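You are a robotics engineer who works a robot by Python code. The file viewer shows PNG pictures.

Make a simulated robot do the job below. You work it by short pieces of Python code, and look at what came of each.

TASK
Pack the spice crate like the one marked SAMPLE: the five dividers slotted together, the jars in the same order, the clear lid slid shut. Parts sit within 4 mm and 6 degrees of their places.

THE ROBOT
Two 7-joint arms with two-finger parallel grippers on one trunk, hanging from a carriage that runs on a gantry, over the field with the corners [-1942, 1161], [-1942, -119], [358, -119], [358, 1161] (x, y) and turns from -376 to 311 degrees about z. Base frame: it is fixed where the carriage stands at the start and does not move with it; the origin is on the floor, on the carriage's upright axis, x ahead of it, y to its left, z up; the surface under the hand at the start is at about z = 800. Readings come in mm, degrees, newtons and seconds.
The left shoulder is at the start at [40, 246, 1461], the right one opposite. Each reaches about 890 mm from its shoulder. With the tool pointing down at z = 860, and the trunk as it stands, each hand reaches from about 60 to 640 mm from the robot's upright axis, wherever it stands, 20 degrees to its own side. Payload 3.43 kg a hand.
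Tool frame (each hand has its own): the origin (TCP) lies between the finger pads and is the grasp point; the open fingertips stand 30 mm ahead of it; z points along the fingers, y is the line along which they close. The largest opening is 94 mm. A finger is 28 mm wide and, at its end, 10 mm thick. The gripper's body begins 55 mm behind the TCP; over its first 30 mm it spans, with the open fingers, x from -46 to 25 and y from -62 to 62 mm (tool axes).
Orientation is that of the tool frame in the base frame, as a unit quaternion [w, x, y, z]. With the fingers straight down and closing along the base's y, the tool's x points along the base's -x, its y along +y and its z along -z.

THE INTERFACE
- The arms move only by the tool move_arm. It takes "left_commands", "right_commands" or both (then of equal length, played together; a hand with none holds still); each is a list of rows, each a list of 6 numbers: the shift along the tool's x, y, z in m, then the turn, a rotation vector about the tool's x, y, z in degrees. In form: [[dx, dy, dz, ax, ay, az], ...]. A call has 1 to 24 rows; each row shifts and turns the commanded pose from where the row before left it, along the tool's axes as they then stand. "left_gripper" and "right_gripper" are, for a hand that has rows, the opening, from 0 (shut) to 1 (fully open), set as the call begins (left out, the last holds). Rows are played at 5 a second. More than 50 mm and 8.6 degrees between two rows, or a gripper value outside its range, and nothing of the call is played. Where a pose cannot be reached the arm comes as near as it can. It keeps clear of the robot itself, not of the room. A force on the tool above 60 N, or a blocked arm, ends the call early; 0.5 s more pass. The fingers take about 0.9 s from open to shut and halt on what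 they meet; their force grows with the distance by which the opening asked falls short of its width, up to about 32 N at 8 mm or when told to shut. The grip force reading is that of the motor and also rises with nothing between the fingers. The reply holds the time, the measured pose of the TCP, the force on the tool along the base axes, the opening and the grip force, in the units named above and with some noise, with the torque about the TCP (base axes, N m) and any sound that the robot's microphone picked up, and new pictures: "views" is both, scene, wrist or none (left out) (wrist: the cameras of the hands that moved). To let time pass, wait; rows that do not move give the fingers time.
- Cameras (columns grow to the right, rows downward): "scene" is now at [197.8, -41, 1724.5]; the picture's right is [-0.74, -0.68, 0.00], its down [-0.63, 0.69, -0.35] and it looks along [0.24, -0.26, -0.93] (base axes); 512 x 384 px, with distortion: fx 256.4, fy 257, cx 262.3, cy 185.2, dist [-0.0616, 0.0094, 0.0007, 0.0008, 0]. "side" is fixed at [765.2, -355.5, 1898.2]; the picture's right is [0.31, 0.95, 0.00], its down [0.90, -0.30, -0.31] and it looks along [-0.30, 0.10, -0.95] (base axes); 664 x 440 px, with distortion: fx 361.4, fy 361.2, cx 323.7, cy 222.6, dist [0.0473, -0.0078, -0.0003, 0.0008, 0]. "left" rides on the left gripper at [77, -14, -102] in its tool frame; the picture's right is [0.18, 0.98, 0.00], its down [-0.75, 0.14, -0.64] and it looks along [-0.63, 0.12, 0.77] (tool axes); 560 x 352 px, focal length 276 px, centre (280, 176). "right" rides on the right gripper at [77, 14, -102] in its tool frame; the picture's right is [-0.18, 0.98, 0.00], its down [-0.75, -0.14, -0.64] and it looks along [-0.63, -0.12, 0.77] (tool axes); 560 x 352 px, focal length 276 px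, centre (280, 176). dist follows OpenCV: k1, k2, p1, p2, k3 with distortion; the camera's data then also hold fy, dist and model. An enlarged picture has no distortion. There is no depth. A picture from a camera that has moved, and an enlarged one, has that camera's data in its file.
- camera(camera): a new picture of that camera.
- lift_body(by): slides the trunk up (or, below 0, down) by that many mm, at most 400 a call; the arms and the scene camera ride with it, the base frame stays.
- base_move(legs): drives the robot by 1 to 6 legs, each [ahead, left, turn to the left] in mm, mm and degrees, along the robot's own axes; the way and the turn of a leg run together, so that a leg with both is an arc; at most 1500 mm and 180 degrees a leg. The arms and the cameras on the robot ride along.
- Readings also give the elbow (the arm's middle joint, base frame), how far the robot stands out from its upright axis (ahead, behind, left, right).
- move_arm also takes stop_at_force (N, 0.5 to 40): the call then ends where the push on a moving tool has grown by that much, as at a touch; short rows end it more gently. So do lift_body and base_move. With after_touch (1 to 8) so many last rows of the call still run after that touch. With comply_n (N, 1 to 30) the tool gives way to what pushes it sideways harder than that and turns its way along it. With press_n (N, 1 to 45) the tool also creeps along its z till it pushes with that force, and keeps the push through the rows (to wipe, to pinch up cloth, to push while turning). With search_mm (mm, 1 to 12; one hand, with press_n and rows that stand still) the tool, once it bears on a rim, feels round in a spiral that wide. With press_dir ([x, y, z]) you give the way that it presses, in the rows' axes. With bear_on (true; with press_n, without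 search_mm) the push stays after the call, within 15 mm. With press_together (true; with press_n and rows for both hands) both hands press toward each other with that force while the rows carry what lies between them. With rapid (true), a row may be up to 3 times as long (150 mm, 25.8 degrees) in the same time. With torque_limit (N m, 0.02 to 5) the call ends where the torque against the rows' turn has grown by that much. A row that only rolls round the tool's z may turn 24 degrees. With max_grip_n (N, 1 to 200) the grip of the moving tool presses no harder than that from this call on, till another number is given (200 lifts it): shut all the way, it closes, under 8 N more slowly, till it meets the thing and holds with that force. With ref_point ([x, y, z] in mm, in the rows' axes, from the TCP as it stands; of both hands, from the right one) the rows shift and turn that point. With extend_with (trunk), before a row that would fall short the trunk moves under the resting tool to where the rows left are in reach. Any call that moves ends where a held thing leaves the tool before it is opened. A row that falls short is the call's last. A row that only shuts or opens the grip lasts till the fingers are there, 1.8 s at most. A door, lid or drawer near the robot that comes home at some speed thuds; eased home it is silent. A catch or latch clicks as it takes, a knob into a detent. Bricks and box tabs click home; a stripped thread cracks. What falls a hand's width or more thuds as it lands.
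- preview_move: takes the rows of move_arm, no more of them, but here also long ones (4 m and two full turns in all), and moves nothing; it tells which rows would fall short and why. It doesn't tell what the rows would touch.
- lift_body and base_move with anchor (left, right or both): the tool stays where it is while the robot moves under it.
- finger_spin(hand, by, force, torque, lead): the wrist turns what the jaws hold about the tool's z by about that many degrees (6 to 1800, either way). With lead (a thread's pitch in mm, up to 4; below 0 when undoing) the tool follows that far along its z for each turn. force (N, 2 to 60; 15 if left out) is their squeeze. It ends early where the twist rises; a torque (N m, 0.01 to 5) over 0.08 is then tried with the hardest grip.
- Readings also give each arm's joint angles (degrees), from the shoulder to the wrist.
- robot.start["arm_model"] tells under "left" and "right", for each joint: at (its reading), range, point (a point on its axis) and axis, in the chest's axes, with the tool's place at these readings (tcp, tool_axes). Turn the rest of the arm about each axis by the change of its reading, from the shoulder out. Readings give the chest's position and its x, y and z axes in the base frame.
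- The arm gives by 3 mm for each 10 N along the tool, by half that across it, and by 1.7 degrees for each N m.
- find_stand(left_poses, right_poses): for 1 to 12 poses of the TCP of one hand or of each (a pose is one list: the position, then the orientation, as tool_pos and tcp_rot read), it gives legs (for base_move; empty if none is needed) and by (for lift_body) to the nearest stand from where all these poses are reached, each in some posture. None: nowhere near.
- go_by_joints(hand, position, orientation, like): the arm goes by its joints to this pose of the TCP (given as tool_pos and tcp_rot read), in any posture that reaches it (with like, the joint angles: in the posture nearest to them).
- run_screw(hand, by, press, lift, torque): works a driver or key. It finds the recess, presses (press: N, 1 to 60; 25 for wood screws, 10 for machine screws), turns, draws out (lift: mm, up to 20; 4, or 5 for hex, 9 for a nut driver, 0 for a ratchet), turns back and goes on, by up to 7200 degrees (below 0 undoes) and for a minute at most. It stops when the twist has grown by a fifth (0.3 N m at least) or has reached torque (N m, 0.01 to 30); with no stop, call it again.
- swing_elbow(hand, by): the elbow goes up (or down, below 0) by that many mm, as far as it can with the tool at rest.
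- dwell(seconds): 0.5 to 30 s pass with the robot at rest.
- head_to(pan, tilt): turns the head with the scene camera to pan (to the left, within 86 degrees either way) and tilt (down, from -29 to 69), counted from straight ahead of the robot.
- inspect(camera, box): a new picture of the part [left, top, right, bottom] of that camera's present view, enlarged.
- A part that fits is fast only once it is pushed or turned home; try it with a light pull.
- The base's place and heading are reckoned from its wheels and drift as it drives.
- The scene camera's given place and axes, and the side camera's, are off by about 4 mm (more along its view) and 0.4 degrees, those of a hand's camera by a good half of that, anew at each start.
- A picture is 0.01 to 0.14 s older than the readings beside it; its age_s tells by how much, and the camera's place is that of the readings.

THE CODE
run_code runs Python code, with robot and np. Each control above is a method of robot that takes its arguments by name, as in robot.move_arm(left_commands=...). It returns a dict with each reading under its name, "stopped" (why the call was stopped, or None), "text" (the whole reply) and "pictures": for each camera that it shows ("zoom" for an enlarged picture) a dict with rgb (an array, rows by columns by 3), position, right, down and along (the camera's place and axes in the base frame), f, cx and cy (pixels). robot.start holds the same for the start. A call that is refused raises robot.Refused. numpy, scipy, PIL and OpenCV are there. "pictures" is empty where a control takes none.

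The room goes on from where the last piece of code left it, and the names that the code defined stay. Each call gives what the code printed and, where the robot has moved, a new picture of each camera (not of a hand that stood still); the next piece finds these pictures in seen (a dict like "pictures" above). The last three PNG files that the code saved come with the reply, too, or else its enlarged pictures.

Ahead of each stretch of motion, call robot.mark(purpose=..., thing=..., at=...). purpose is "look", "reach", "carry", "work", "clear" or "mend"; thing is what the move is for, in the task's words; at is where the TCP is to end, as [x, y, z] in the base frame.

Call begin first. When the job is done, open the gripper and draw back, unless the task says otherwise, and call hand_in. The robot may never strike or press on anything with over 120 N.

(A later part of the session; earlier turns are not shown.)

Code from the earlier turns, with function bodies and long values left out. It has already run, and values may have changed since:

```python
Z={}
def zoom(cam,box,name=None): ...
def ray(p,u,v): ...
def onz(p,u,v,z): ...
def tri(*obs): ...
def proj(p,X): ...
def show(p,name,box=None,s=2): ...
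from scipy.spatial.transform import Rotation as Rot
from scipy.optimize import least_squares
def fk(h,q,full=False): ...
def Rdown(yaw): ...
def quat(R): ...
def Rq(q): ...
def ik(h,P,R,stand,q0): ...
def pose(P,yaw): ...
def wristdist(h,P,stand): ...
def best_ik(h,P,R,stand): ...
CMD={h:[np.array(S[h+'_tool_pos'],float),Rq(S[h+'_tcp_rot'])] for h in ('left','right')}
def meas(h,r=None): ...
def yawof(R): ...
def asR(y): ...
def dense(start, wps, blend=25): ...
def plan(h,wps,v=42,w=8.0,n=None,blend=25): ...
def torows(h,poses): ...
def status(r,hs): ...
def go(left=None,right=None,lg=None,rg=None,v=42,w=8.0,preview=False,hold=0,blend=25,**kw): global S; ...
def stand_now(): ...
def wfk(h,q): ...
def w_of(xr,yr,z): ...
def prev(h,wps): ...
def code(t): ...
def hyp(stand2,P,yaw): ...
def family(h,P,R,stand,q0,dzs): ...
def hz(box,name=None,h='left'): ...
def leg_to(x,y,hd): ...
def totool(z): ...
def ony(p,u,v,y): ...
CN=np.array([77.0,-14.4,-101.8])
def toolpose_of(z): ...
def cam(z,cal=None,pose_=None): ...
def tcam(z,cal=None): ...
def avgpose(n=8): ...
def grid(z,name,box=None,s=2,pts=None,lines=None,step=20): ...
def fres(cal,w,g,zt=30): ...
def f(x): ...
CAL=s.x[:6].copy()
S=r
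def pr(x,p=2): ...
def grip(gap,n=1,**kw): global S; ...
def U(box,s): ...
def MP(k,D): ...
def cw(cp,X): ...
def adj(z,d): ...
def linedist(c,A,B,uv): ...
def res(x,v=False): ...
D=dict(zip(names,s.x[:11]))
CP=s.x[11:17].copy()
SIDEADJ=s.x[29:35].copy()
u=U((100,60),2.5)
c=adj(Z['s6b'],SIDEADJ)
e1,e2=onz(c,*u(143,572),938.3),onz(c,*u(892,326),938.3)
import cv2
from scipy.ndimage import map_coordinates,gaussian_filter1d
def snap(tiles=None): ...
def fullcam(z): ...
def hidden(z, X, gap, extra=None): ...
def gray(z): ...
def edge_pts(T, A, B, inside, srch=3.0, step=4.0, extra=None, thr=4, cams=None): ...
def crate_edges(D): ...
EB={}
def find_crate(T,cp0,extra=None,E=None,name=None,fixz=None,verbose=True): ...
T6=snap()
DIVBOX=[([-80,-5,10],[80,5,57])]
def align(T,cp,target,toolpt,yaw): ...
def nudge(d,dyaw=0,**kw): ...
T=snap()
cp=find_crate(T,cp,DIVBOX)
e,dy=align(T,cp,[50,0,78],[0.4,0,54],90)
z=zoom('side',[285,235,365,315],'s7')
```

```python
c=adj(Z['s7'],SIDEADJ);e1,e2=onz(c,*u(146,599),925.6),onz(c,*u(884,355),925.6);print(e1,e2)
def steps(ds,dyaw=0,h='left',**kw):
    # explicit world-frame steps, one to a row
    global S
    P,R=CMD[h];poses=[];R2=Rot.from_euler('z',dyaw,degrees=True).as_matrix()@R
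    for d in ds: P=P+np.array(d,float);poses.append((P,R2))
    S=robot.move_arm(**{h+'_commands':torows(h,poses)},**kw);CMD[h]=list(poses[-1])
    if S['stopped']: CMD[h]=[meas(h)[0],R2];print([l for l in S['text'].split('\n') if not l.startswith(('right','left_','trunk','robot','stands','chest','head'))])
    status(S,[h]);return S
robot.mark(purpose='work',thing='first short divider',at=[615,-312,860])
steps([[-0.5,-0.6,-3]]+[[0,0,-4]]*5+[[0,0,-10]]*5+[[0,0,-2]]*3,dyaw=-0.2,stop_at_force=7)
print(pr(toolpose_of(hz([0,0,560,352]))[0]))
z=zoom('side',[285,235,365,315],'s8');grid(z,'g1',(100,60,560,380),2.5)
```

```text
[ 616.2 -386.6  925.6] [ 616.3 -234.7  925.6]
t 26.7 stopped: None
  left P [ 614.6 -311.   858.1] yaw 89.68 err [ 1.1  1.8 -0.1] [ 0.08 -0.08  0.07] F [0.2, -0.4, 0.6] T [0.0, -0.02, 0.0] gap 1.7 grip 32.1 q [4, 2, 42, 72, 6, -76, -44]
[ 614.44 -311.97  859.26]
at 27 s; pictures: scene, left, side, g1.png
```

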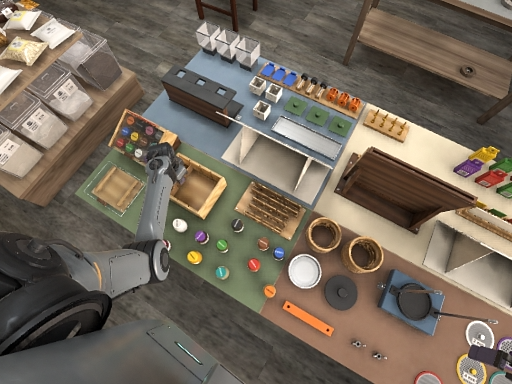

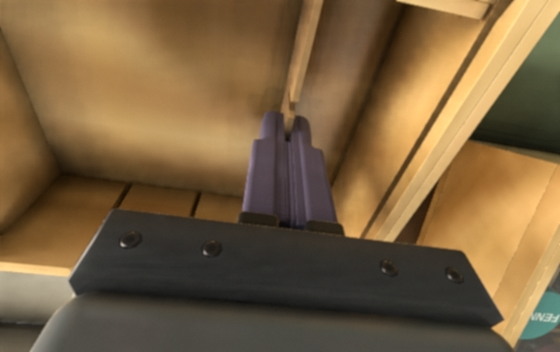

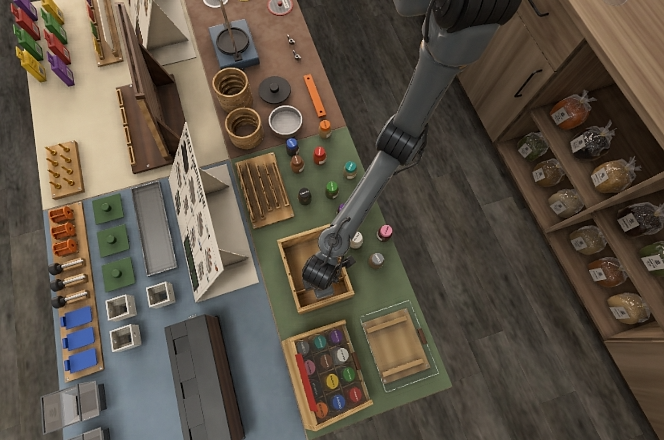

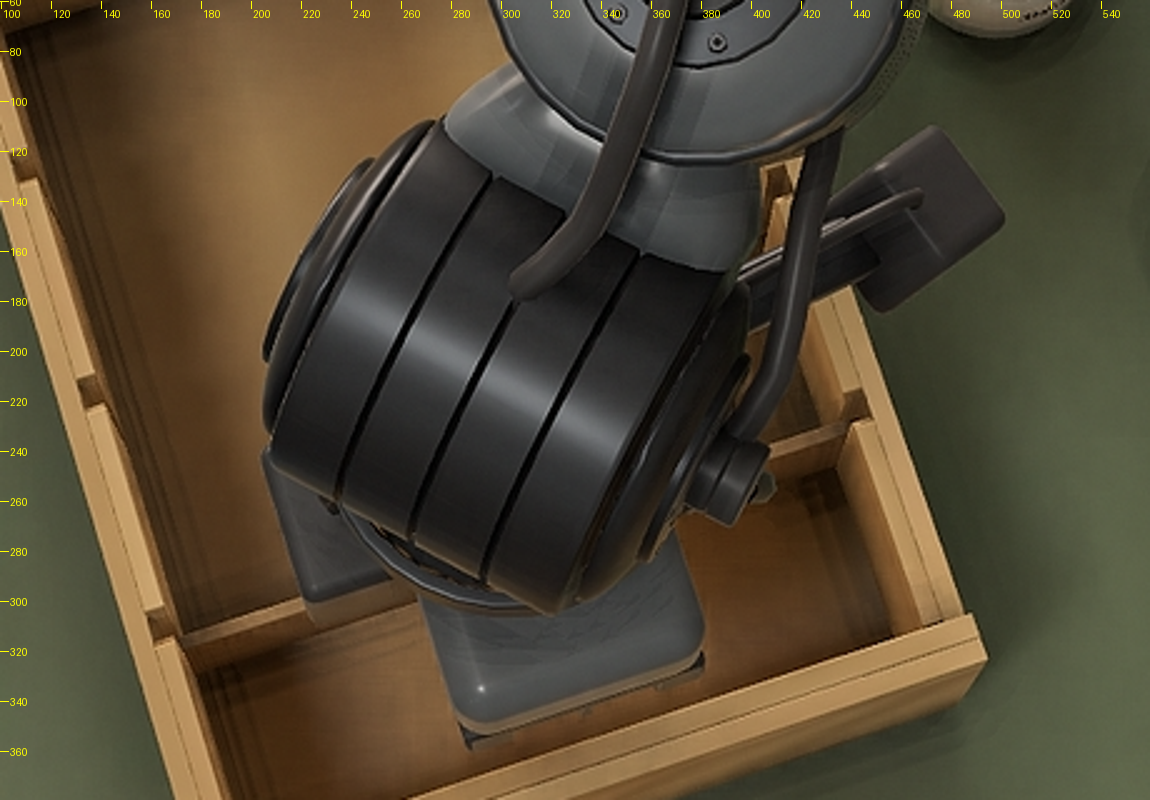

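```python
steps([[0,0,-1.2]]*5,stop_at_force=3)
z=hz([230,60,400,167],'l9');print(pr(toolpose_of(z)[0]))
```

```text
['time_s: 27.9', "left joints allow a turn about the tool's z of: [260.0, -350.0]", "stopped in row 3 (left hand): the force on the tool changed by as much as was asked; the commanded pose now lies on the row's line, as far along as the tool got"]
t 27.9 stopped: stopped in row 3 (left hand): the force on the tool changed by as much as was asked; the commanded pose now lies on the row's line, as far along as the tool got
  left P [ 614.7 -312.3  857.8] yaw 89.68 err [0. 0. 0.] [ 0.08 -0.08  0.07] F [0.3, 0.1, 0.1] T [-0.07, 0.04, -0.03] gap 1.7 grip 31.5 q [5, 2, 42, 71, 6, -76, -44]
[ 614.69 -314.24  857.14]
at 28 s; pictures: scene, side, 608_zoom.png
```

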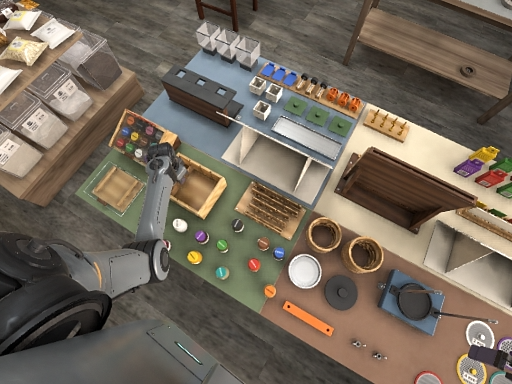

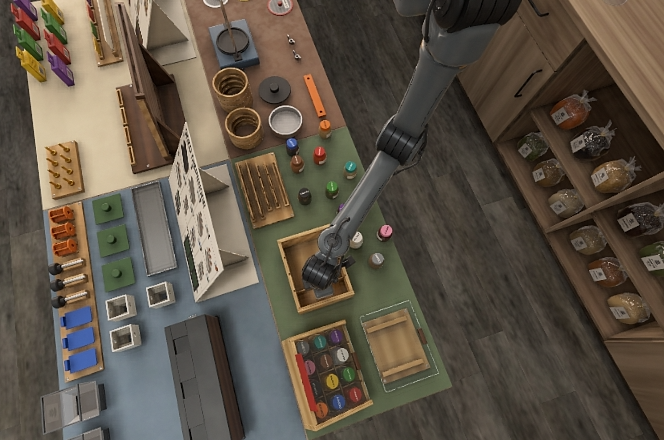

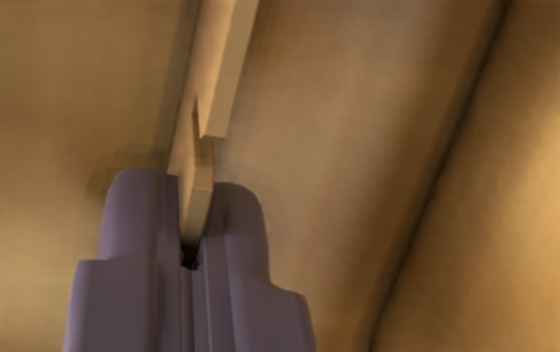

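```python
def truep():
    z=robot.camera(camera='left')['pictures']['left'];return (toolpose_of(z)[0]+meas('left')[0])/2
def find_strip(y0,zt=847,x0=236,x1=312,gaps=((270,285),)):
    T=[hz([215,0,402,117]),hz([215,90,402,207])];c=[cam(z) for z in T];out=[]
    for sgn in (1,-1):
        pts=edge_pts(T,np.array([x0,y0+sgn*1.6,zt]),np.array([x1,y0+sgn*1.6,zt]),np.array([0,-sgn,0]),srch=2.8,step=2,thr=2)
        X=np.array([onz(c[i],*uv,zt) for i,uv in pts]);X=X[[not any(a<x<b for a,b in gaps) for x in X[:,0]]]
        m=np.median(X[:,1]);X=X[abs(X[:,1]-m)<.7];k=np.polyfit(X[:,0]-252,X[:,1],1);out.append(k);print('  edge',len(X),'y %.2f slope %.2f deg'%(k[1],np.degrees(k[0])))
    P,R=toolpose_of(T[0]);tip=P+R@[0,0,40];y=(out[0][1]+out[1][1])/2
    print('  strip y %.2f, tool at'%y,pr(tip),'dy %.2f'%(y-tip[1]));return T,y-tip[1]
robot.mark(purpose='clear',thing='first short divider',at=[615,-312,920])
grip(12)
robot.mark(purpose='reach',thing='second short divider',at=[252.5,-361,859])
P=CMD['left'][0]
go(left=[([P[0],P[1],925],90,15),([430,-340,940],45,80),([252.5,-361,920],0,20),([252.5,-361,892],0)],lg=12)
T,dy=find_strip(-361)
grid(T[0],'g1');grid(T[1],'g2')
```

```text
t 28.6 stopped: None
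  left P [ 614.9 -311.2  857.1] yaw 89.68 err [ 0.2  1.1 -0.7] [ 0.08 -0.08  0.07] F [-1.1, -0.6, 0.1] T [-0.01, 0.01, 0.04] gap 12.0 grip 0.1 q [5, 2, 43, 71, 6, -76, -44]
t 32.1 stopped: None
  left P [ 253.4 -361.2  890.1] yaw -0.11 err [ 0.9 -0.2 -1.9] [ 0.   -0.23 -0.11] F [0.7, -0.4, -0.3] T [0.03, 0.0, -0.01] gap 12.0 grip 0.0 q [2, 2, -12, 81, -16, -82, -57]
  edge 17 y -359.49 slope -0.14 deg
  edge 23 y -362.42 slope -0.20 deg
  strip y -360.95, tool at [ 252.71 -361.63  850.88] dy 0.68
at 32 s; pictures: scene, left, side, g1.png, g2.png
```

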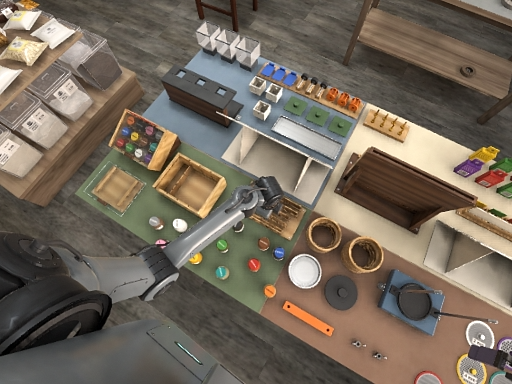

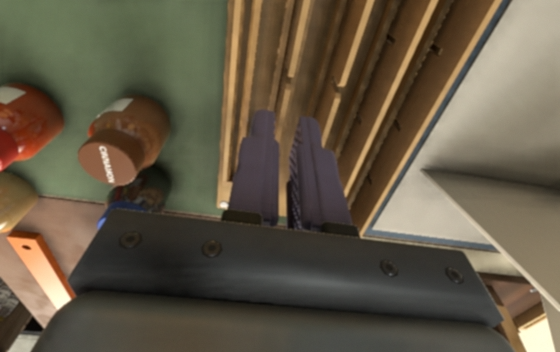

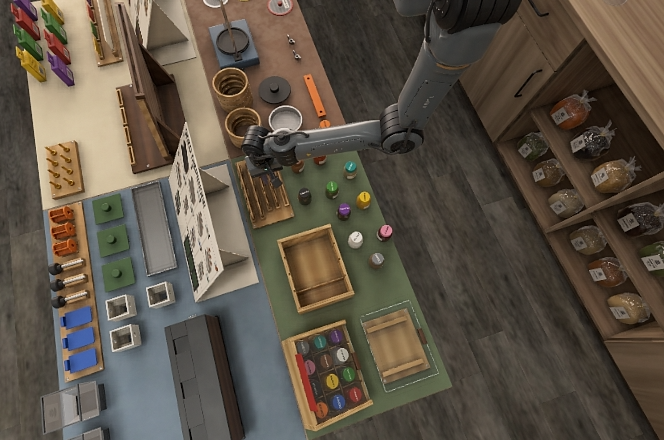

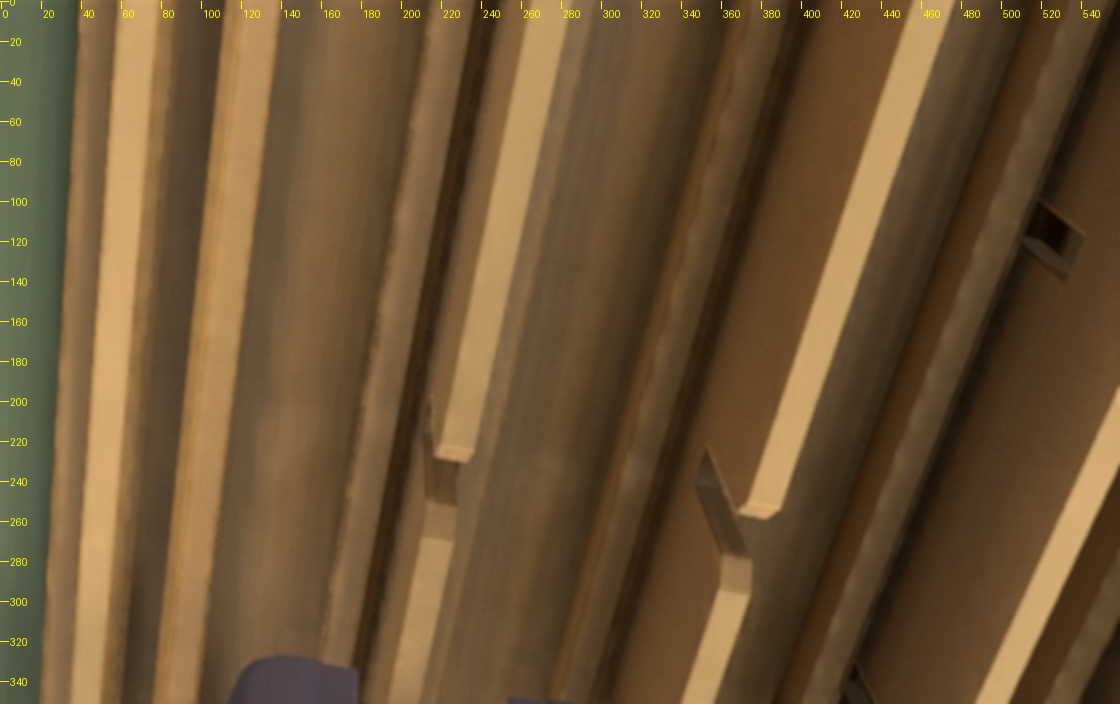

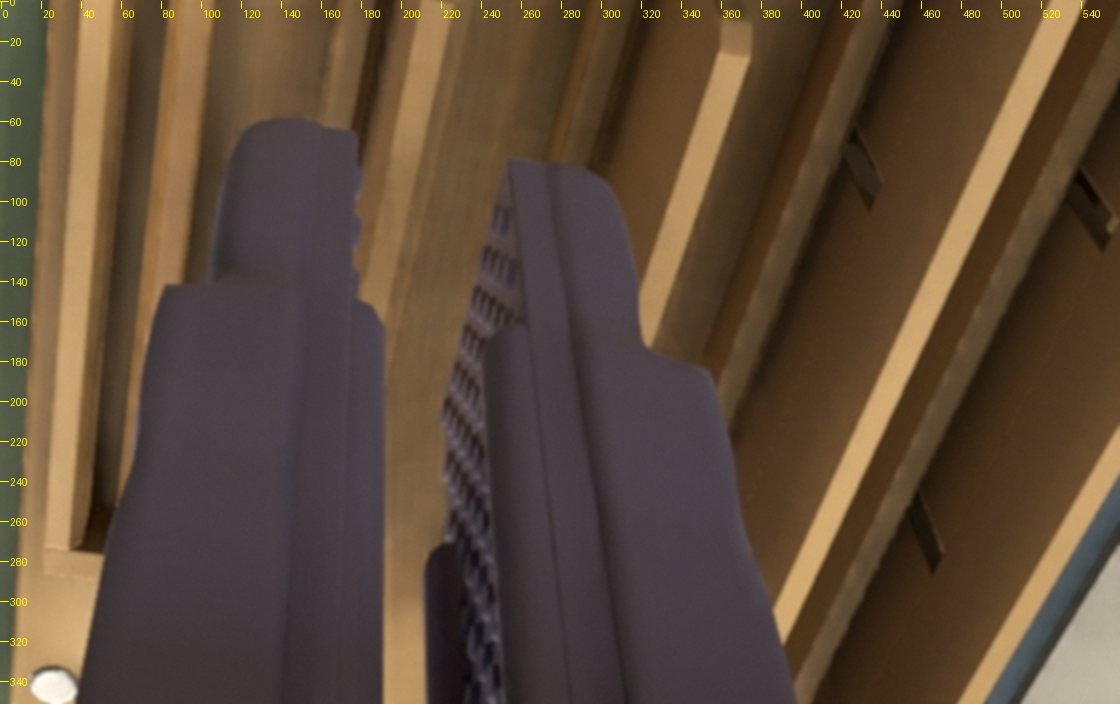

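```python
c=cam(T[0]);print(onz(c,228.5,222,847),onz(c,218,269,847))
nudge([-0.3,dy,-31],v=16,stop_at_force=8)
if not S['stopped']:
    grip(0);z=hz([230,60,400,167],'l10');grid(z,'g1');print(pr(toolpose_of(z)[0]))
```

```text
[ 282.5 -361.1  847. ] [ 273.8 -360.9  847. ]
t 33.8 stopped: None
  left P [ 252.6 -361.2  859.1] yaw -0.11 err [ 0.4 -0.9 -1.9] [ 0.11 -0.23 -0.11] F [0.2, 0.1, -0.7] T [-0.01, -0.01, -0.01] gap 12.0 grip 0.0 q [4, 3, -14, 74, -15, -76, -56]
t 34.5 stopped: None
  left P [ 252.4 -360.7  859.1] yaw -0.11 err [ 0.2 -0.4 -1.9] [ 0.   -0.23 -0.11] F [0.3, 0.5, 1.1] T [-0.01, 0.0, 0.02] gap 1.9 grip 31.9 q [4, 3, -14, 74, -15, -76, -56]
[ 251.41 -360.26  861.58]
at 35 s; pictures: scene, left, side, g1.png
```

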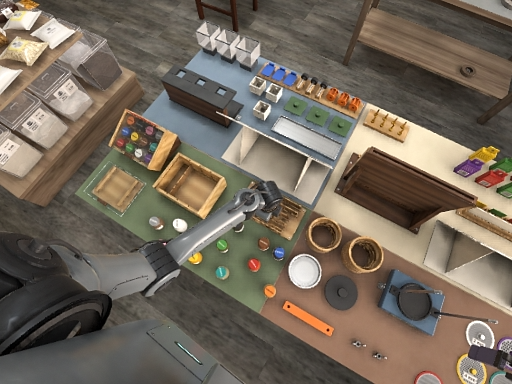

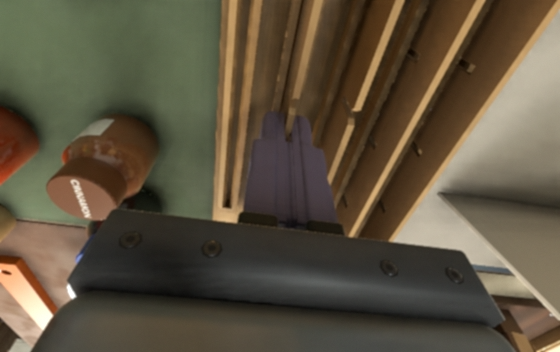

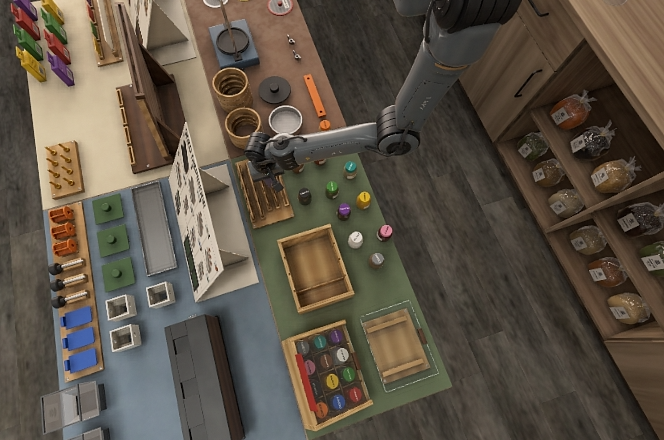

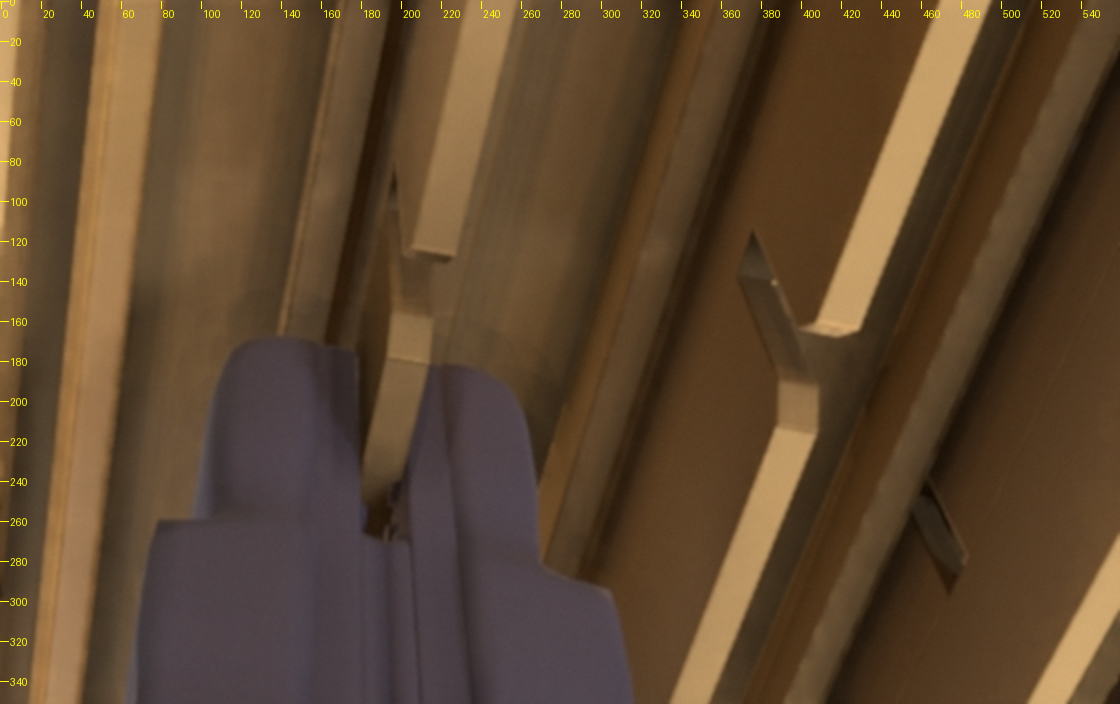

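```python
Tt=tcam(Z['l10']);a,b=onz(Tt,216,124,13.2),onz(Tt,204,179,13.2);off=(a[0]+b[0])/2-25+0.15;print(a,b,off)
P=CMD['left'][0]
robot.mark(purpose='carry',thing='second short divider',at=[565,-312,858])
go(left=[([P[0],P[1],935],0,18),([420,-335,962],50,80),([564.3,-312.8-off,962],89.8,20),([564.3,-312.8-off,940],89.8)],v=40)
T=snap();cp=find_crate(T,cp,DIVBOX);e,dy=align(T,cp,[0,0,78],[off,0,53],90)
```

```text
[30.6  0.1 13.2] [22.4  0.2 13.2] 1.672304308527051
t 38.0 stopped: None
  left P [ 565.8 -314.3  939.8] yaw 89.76 err [ 1.5  0.2 -0.2] [-0.16  0.   -0.04] F [-1.1, -0.4, -0.8] T [0.0, -0.02, -0.01] gap 1.9 grip 32.1 q [-2, -2, 35, 93, 6, -90, -36]
crate [ 563.09 -310.77  799.77   -0.38] {'xm': (28, 0.0, 0.2), 'xp': (38, 0.1, 0.3), 'back': (28, 0.0, 0.2), 'bi0': (8, -0.1, 0.0), 'bi1': (4, -0.1, 0.0), 'bi3': (6, 0.1, 0.0)}
to go [ 0.15  1.69 -9.08] yaw -0.16 camtool [ 562.91 -313.75  939.85] tilt [-0.06  0.11]
at 38 s; pictures: scene, left, side, 623_zoom.png, 624_zoom.png, 625_zoom.png
```

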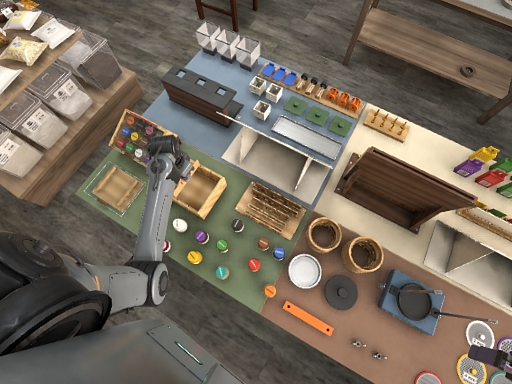

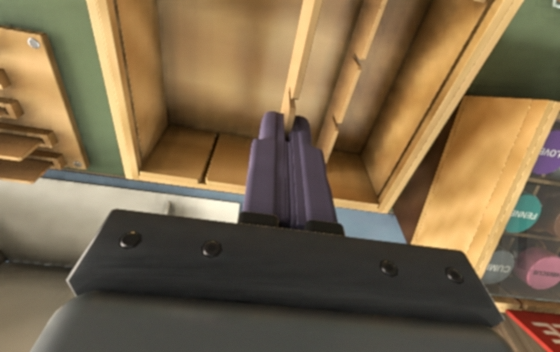

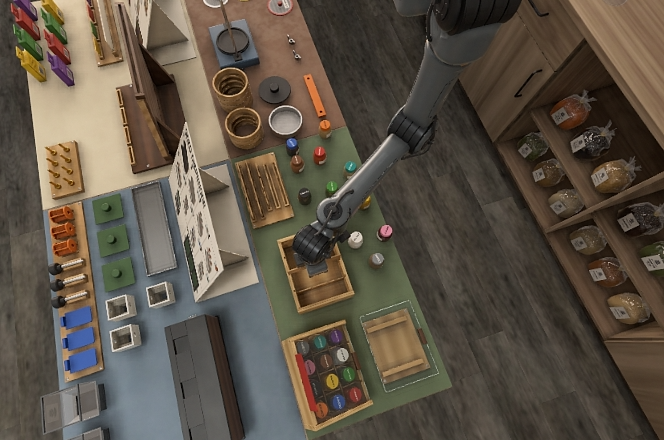

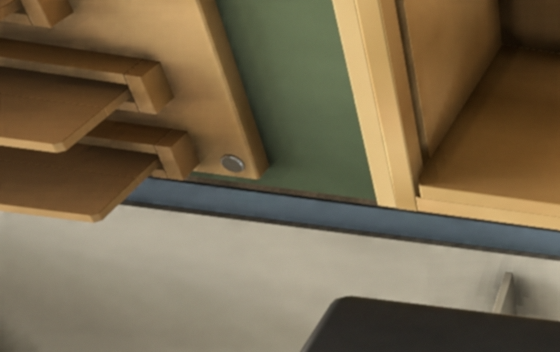

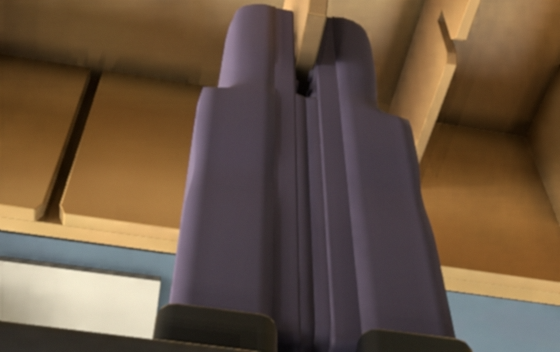

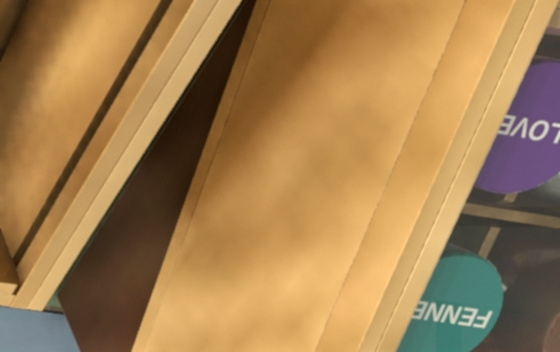

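```python
robot.mark(purpose='work',thing='second short divider',at=[565,-312,858])
steps([[0.1,1.5,-3]]+[[0,0,-4]]*6+[[0,0,-10]]*5+[[0,0,-1.5]]*6,dyaw=-0.1,stop_at_force=5)
print(pr(toolpose_of(hz([0,0,560,352]))[0]))
z=zoom('side',[275,225,365,315],'s11')
```

```text
['time_s: 43.0', "left joints allow a turn about the tool's z of: [260.0, -340.0]", "stopped in row 18 (left hand): the force on the tool changed by as much as was asked; the commanded pose now lies on the row's line, as far along as the tool got"]
t 43.0 stopped: stopped in row 18 (left hand): the force on the tool changed by as much as was asked; the commanded pose now lies on the row's line, as far along as the tool got
  left P [ 564.8 -313.5  857.7] yaw 89.84 err [0. 0. 0.] [0.24 0.08 0.14] F [-0.1, -0.2, 1.0] T [0.0, 0.0, -0.01] gap 1.9 grip 31.8 q [1, -1, 36, 76, 8, -77, -39]
[ 563.36 -313.23  857.76]
at 43 s; pictures: scene, left, side, 628_zoom.png, 629_zoom.png
```

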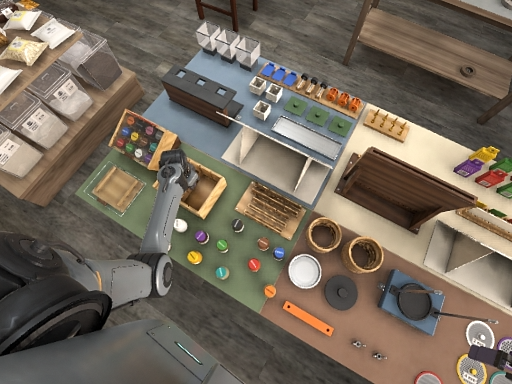

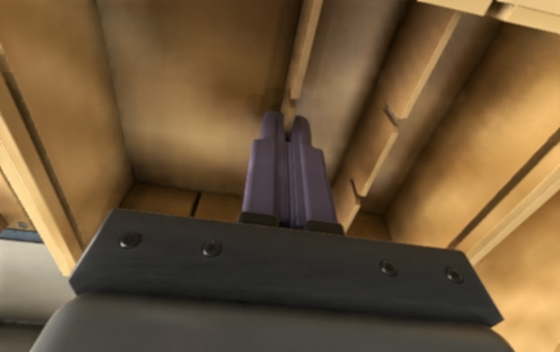

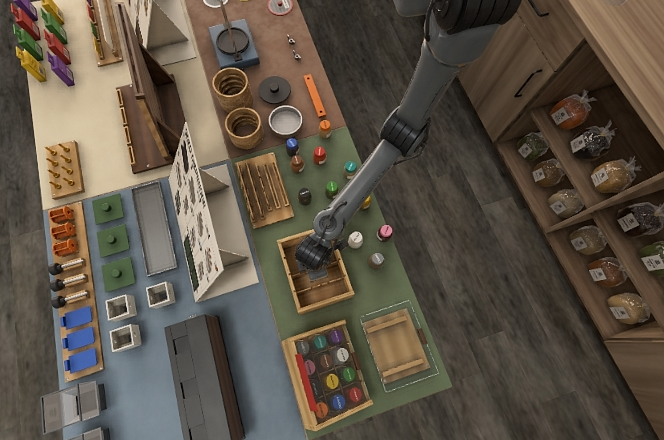

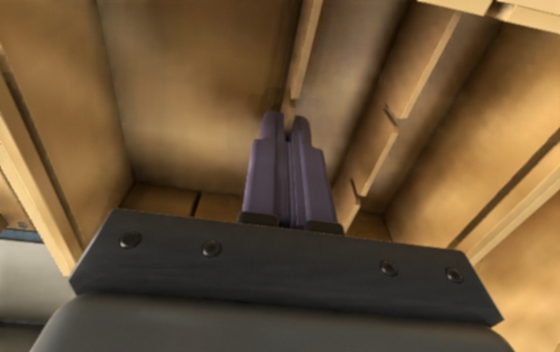

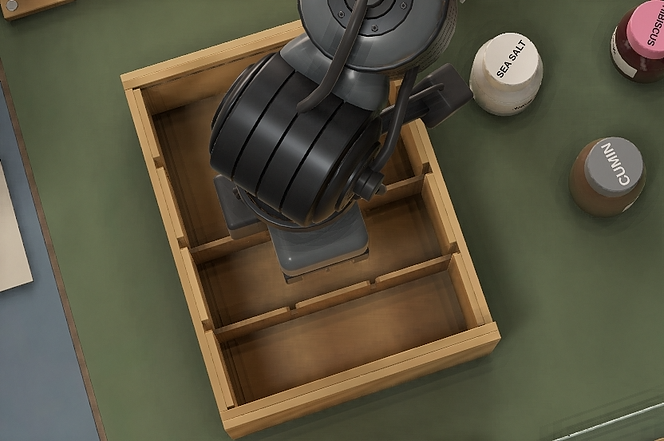

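```python
robot.mark(purpose='clear',thing='second short divider',at=[565,-312,920])
grip(12)
robot.mark(purpose='reach',thing='third short divider',at=[253,-389,859])
P=CMD['left'][0]
W=[([P[0],P[1],925],90,15),([410,-355,940],45,80),([253,-388.7,920],0,20),([253,-388.7,892],0)]
go(left=W,preview=True)
go(left=W,lg=12)
T,dy=find_strip(-388.7)
grid(T[0],'g1')
```

```text
t 43.8 stopped: None
  left P [ 564.9 -313.5  857.7] yaw 89.84 err [0.1 0.  0. ] [0.24 0.08 0.14] F [-0.2, 0.3, -0.1] T [-0.03, -0.01, 0.01] gap 11.7 grip 0.1 q [1, -1, 37, 76, 8, -77, -39]
15 rows every row is in reach
t 47.3 stopped: None
  left P [ 253.3 -388.   889.7] yaw 0.11 err [ 0.3  0.7 -2.3] [-0.11  0.    0.11] F [-0.3, -0.7, -0.4] T [-0.02, -0.03, -0.01] gap 11.7 grip 0.1 q [6, 2, -12, 75, -16, -81, -57]
  edge 18 y -388.02 slope -0.08 deg
  edge 25 y -390.99 slope -0.13 deg
  strip y -389.51, tool at [ 252.91 -388.17  850.37] dy -1.34
at 47 s; pictures: scene, left, side, g1.png
```

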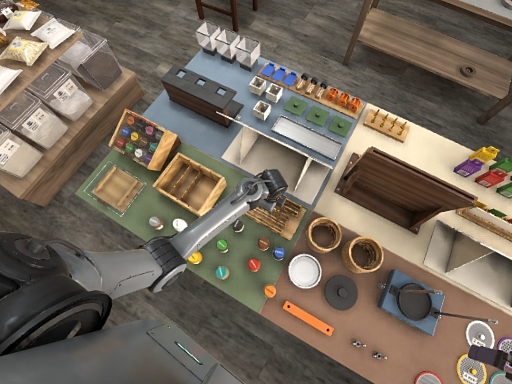

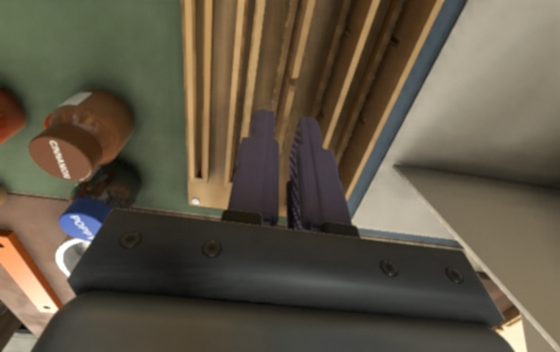

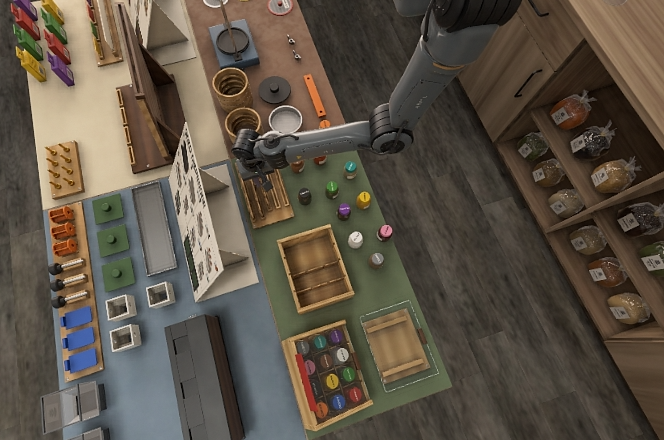

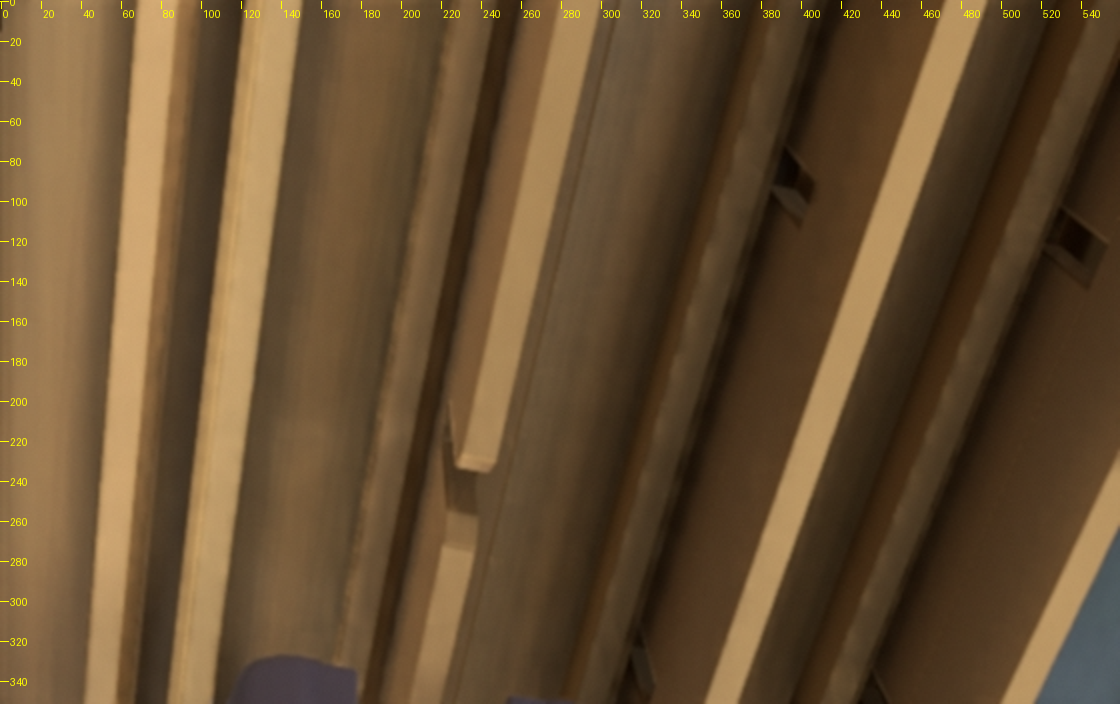

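```python
Z['rack3']=T[0];Z['rack3b']=T[1]
nudge([0,dy,-30.5],v=16,stop_at_force=8)
if not S['stopped']:
    grip(0);z=hz([230,60,400,167],'l12');grid(z,'g1');print(pr(toolpose_of(z)[0]))
```

```text
t 48.8 stopped: None
  left P [ 254.1 -388.   859.5] yaw 0.11 err [ 1.1  2.  -2. ] [-0.11  0.    0.11] F [-0.1, -0.5, -0.5] T [0.01, 0.02, 0.0] gap 11.7 grip 0.0 q [8, 2, -13, 68, -15, -75, -57]
t 49.5 stopped: None
  left P [ 253.8 -388.4  859.6] yaw 0.11 err [ 0.8  1.6 -1.9] [-0.11  0.    0.11] F [-0.1, 0.0, -0.3] T [0.02, 0.02, 0.0] gap 2.0 grip 31.9 q [8, 2, -13, 68, -15, -75, -57]
[ 254.02 -389.06  860.24]
at 50 s; pictures: scene, left, side, g1.png
```

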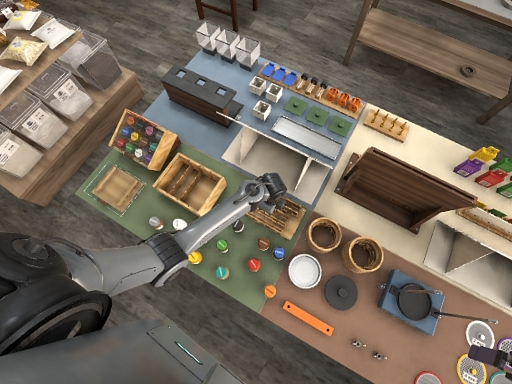

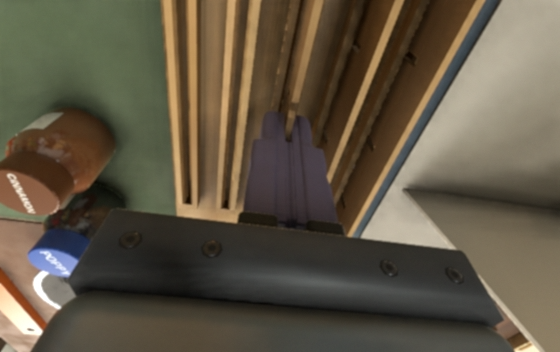

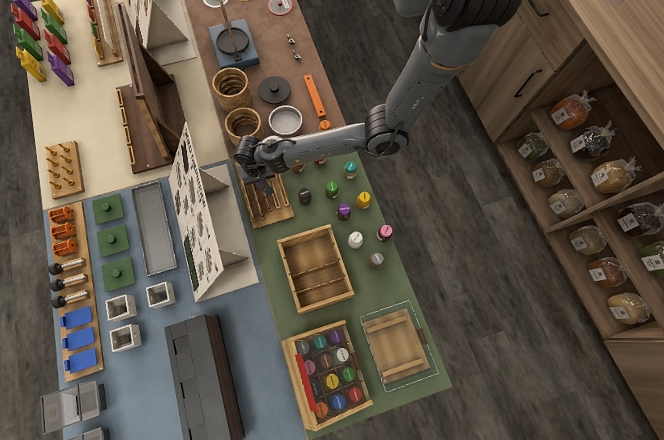

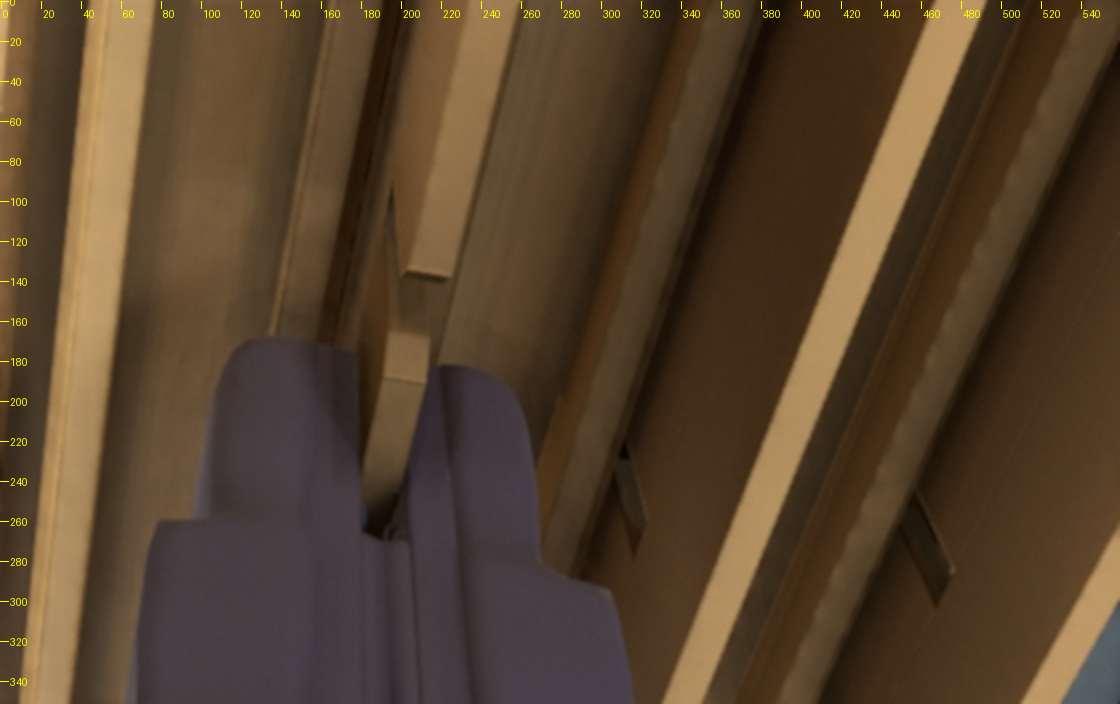

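```python
off=0.4;P=CMD['left'][0]
robot.mark(purpose='carry',thing='third short divider',at=[515,-312,858])
W=[([P[0],P[1],935],0,18),([400,-345,962],50,80),([514.0,-311.6-off,962],89.7,20),([514.0,-311.6-off,940],89.7)]
go(left=W,v=40,preview=True)
go(left=W,v=40)
T=snap();cp=find_crate(T,cp,DIVBOX);e,dy=align(T,cp,[-50,0,78],[off,0,53],90)
z=zoom('side',[275,225,365,315],'s12')
```

```text
15 rows every row is in reach
t 53.0 stopped: None
  left P [ 512.8 -311.1  939.7] yaw 89.68 err [-1.2  0.9 -0.3] [ 0.08 -0.24 -0.02] F [1.0, 0.1, 0.6] T [0.0, 0.02, 0.01] gap 2.0 grip 32.4 q [-6, -3, 27, 97, 7, -90, -29]
crate [ 564.98 -311.8   799.17   -0.43] {'xm': (3, 0.0, 0.1), 'xp': (31, -0.0, 0.4), 'back': (28, -0.0, 0.2), 'bi0': (4, -0.0, 0.0), 'bi2': (4, -0.0, 0.0), 'bi3': (9, -0.1, 0.0)}
to go [ 1.1   0.27 -9.03] yaw -0.16 camtool [ 513.58 -312.02  939.11] tilt [ 0.25 -0.19]
at 53 s; pictures: scene, left, side, 647_zoom.png, 648_zoom.png, 649_zoom.png
```

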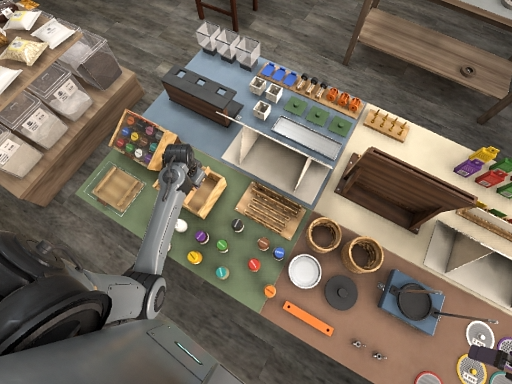

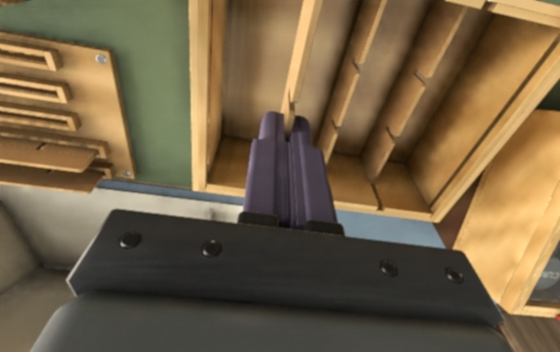

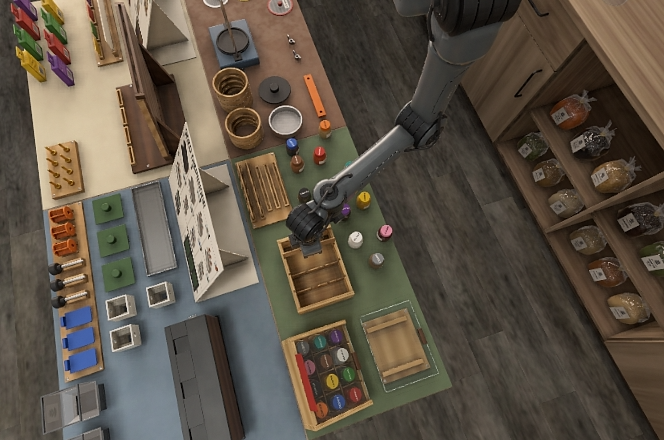

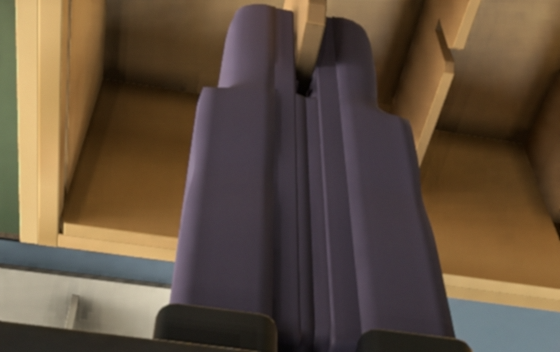

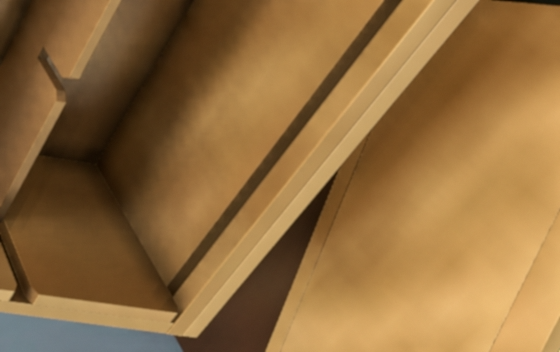

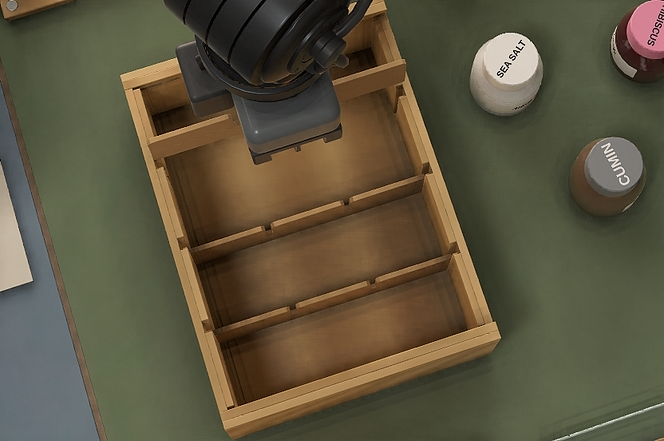

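```python
def snap(tiles=None):
    tiles=tiles or [[x,y,x+210,y+132] for y in (0,100) for x in (0,175,350)]
    return [dict(hz(b),box=b) for b in tiles]
T=snap();cp=find_crate(T,cp,DIVBOX);e,dy=align(T,cp,[-50,0,78],[off,0,53],90)
robot.mark(purpose='work',thing='third short divider',at=[515,-312,858])
steps([[e[0],e[1],-3]]+[[0,0,-4]]*6+[[0,0,-10]]*5+[[0,0,-1.5]]*7,dyaw=0,stop_at_force=5)
print(pr(toolpose_of(hz([0,0,560,352]))[0]))
z=zoom('side',[275,225,365,315],'s13')
```

```text
crate [ 564.91 -311.72  799.24   -0.41] {'xm': (31, 0.0, 0.1), 'xp': (31, -0.0, 0.4), 'back': (27, 0.0, 0.1), 'bi0': (4, -0.1, 0.1), 'bi2': (5, -0.1, 0.0), 'bi3': (9, -0.1, 0.0)}
to go [ 1.03  0.34 -8.96] yaw -0.15 camtool [ 513.58 -312.02  939.11] tilt [ 0.25 -0.19]
['time_s: 58.1', "left joints allow a turn about the tool's z of: [270.0, -90.0]", "stopped in row 18 (left hand): the force on the tool changed by as much as was asked; the commanded pose now lies on the row's line, as far along as the tool got"]
t 58.1 stopped: stopped in row 18 (left hand): the force on the tool changed by as much as was asked; the commanded pose now lies on the row's line, as far along as the tool got
  left P [ 514.8 -311.4  857.6] yaw 89.68 err [0. 0. 0.] [-0.   -0.16 -0.02] F [-0.5, -0.6, -0.4] T [-0.04, 0.03, 0.0] gap 2.0 grip 32.1 q [-2, -4, 29, 81, 11, -77, -36]
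[ 515.53 -312.97  857.92]
at 58 s; pictures: scene, left, side, 656_zoom.png, 658_zoom.png, 659_zoom.png
```

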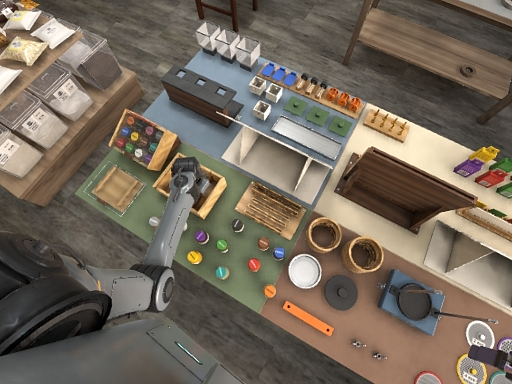

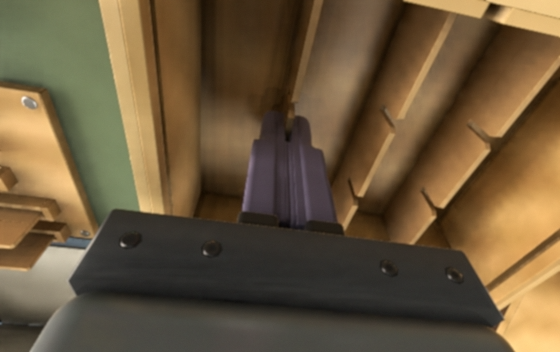

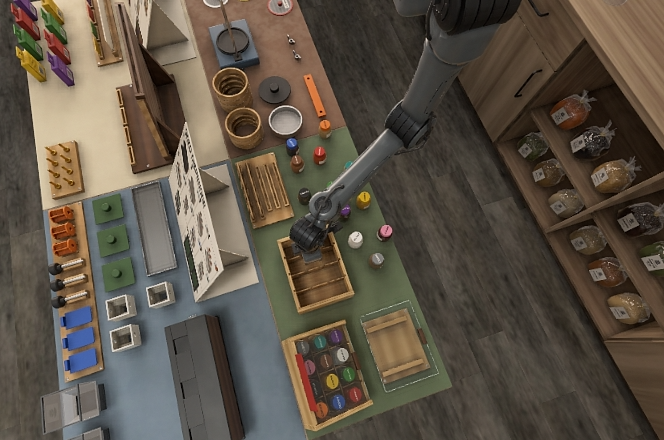

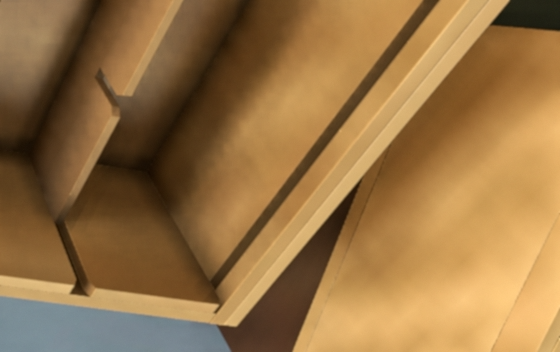

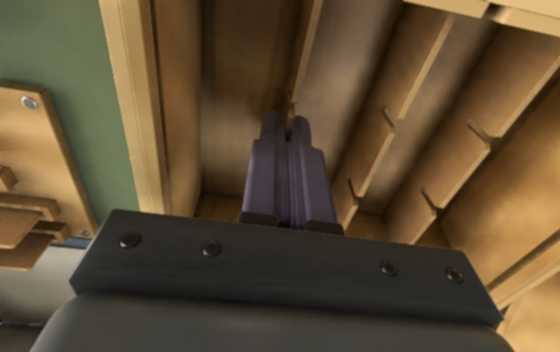

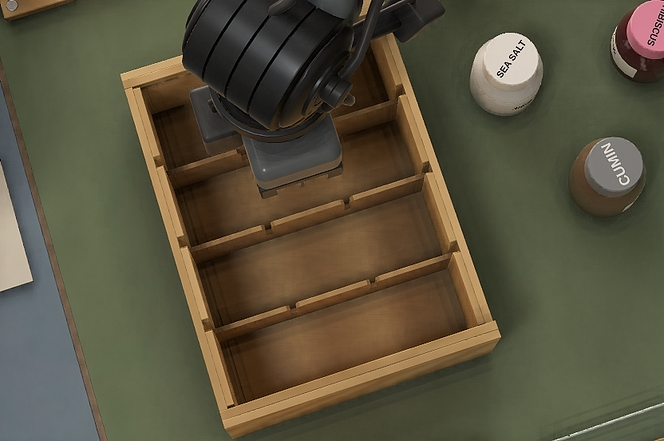

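```python
c=cam(Z['rack3']);c2=cam(Z['rack3b'])
print('L1 top',onz(c,481,1,847),onz(c,361,350,847),'L2 top',onz(c,509,350,847))
print('L1 slot',ony(c,407,90,-415.9),ony(c,400,113,-415.9),'L2 slot',ony(c,553,121,-443.9),ony(c,544,144,-443.9))
c=cam(Z['l12']);print('mid slots',ony(c,323,259,-415.5),ony(c,317,277,-415.5),ony(c,477,284,-443.5),ony(c,467,303,-443.5))
c=adj(Z['s1_rack'],SIDEADJ);print(onz(c,237,69,847),onz(c,316.5,345,847),onz(c,194,81,847),onz(c,272,359,847),onz(c,375,61,847),onz(c,442.5,272,847))
robot.mark(purpose='clear',thing='third short divider',at=[515,-312,920])
grip(12)
robot.mark(purpose='reach',thing='first long divider',at=[228,-417,859])
P=CMD['left'][0]
W=[([P[0],P[1],925],90,15),([380,-365,938],45,80),([228,-417.5,918],0,20),([228,-417.5,892],0)]
go(left=W,preview=True)
```

```text
L1 top [ 321.9 -417.7  847. ] [ 263.3 -417.9  847. ] L2 top [ 268.5 -446.2  847. ]
L1 slot [ 305.4 -415.9  828.9] [ 301.6 -415.9  829.1] L2 slot [ 305.4 -443.9  828.9] [ 301.4 -443.9  829.2]
mid slots [ 255.9 -415.5  827.9] [ 252.2 -415.5  828. ] [ 256.2 -443.5  828.5] [ 251.9 -443.5  828.2]
[ 156.5 -415.9  847. ] [ 350. -417.  847.] [ 156.1 -443.6  847. ] [ 350.2 -444.4  847. ] [ 178.3 -332.1  847. ] [ 328.7 -332.3  847. ]
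t 58.8 stopped: None
  left P [ 514.8 -311.3  857.6] yaw 89.68 err [0.  0.1 0. ] [-0.   -0.16 -0.02] F [-0.3, 0.5, 0.5] T [0.0, 0.02, 0.01] gap 11.8 grip 0.1 q [-2, -4, 29, 81, 11, -77, -36]
15 rows every row is in reach
at 59 s; pictures: scene, left, side
```

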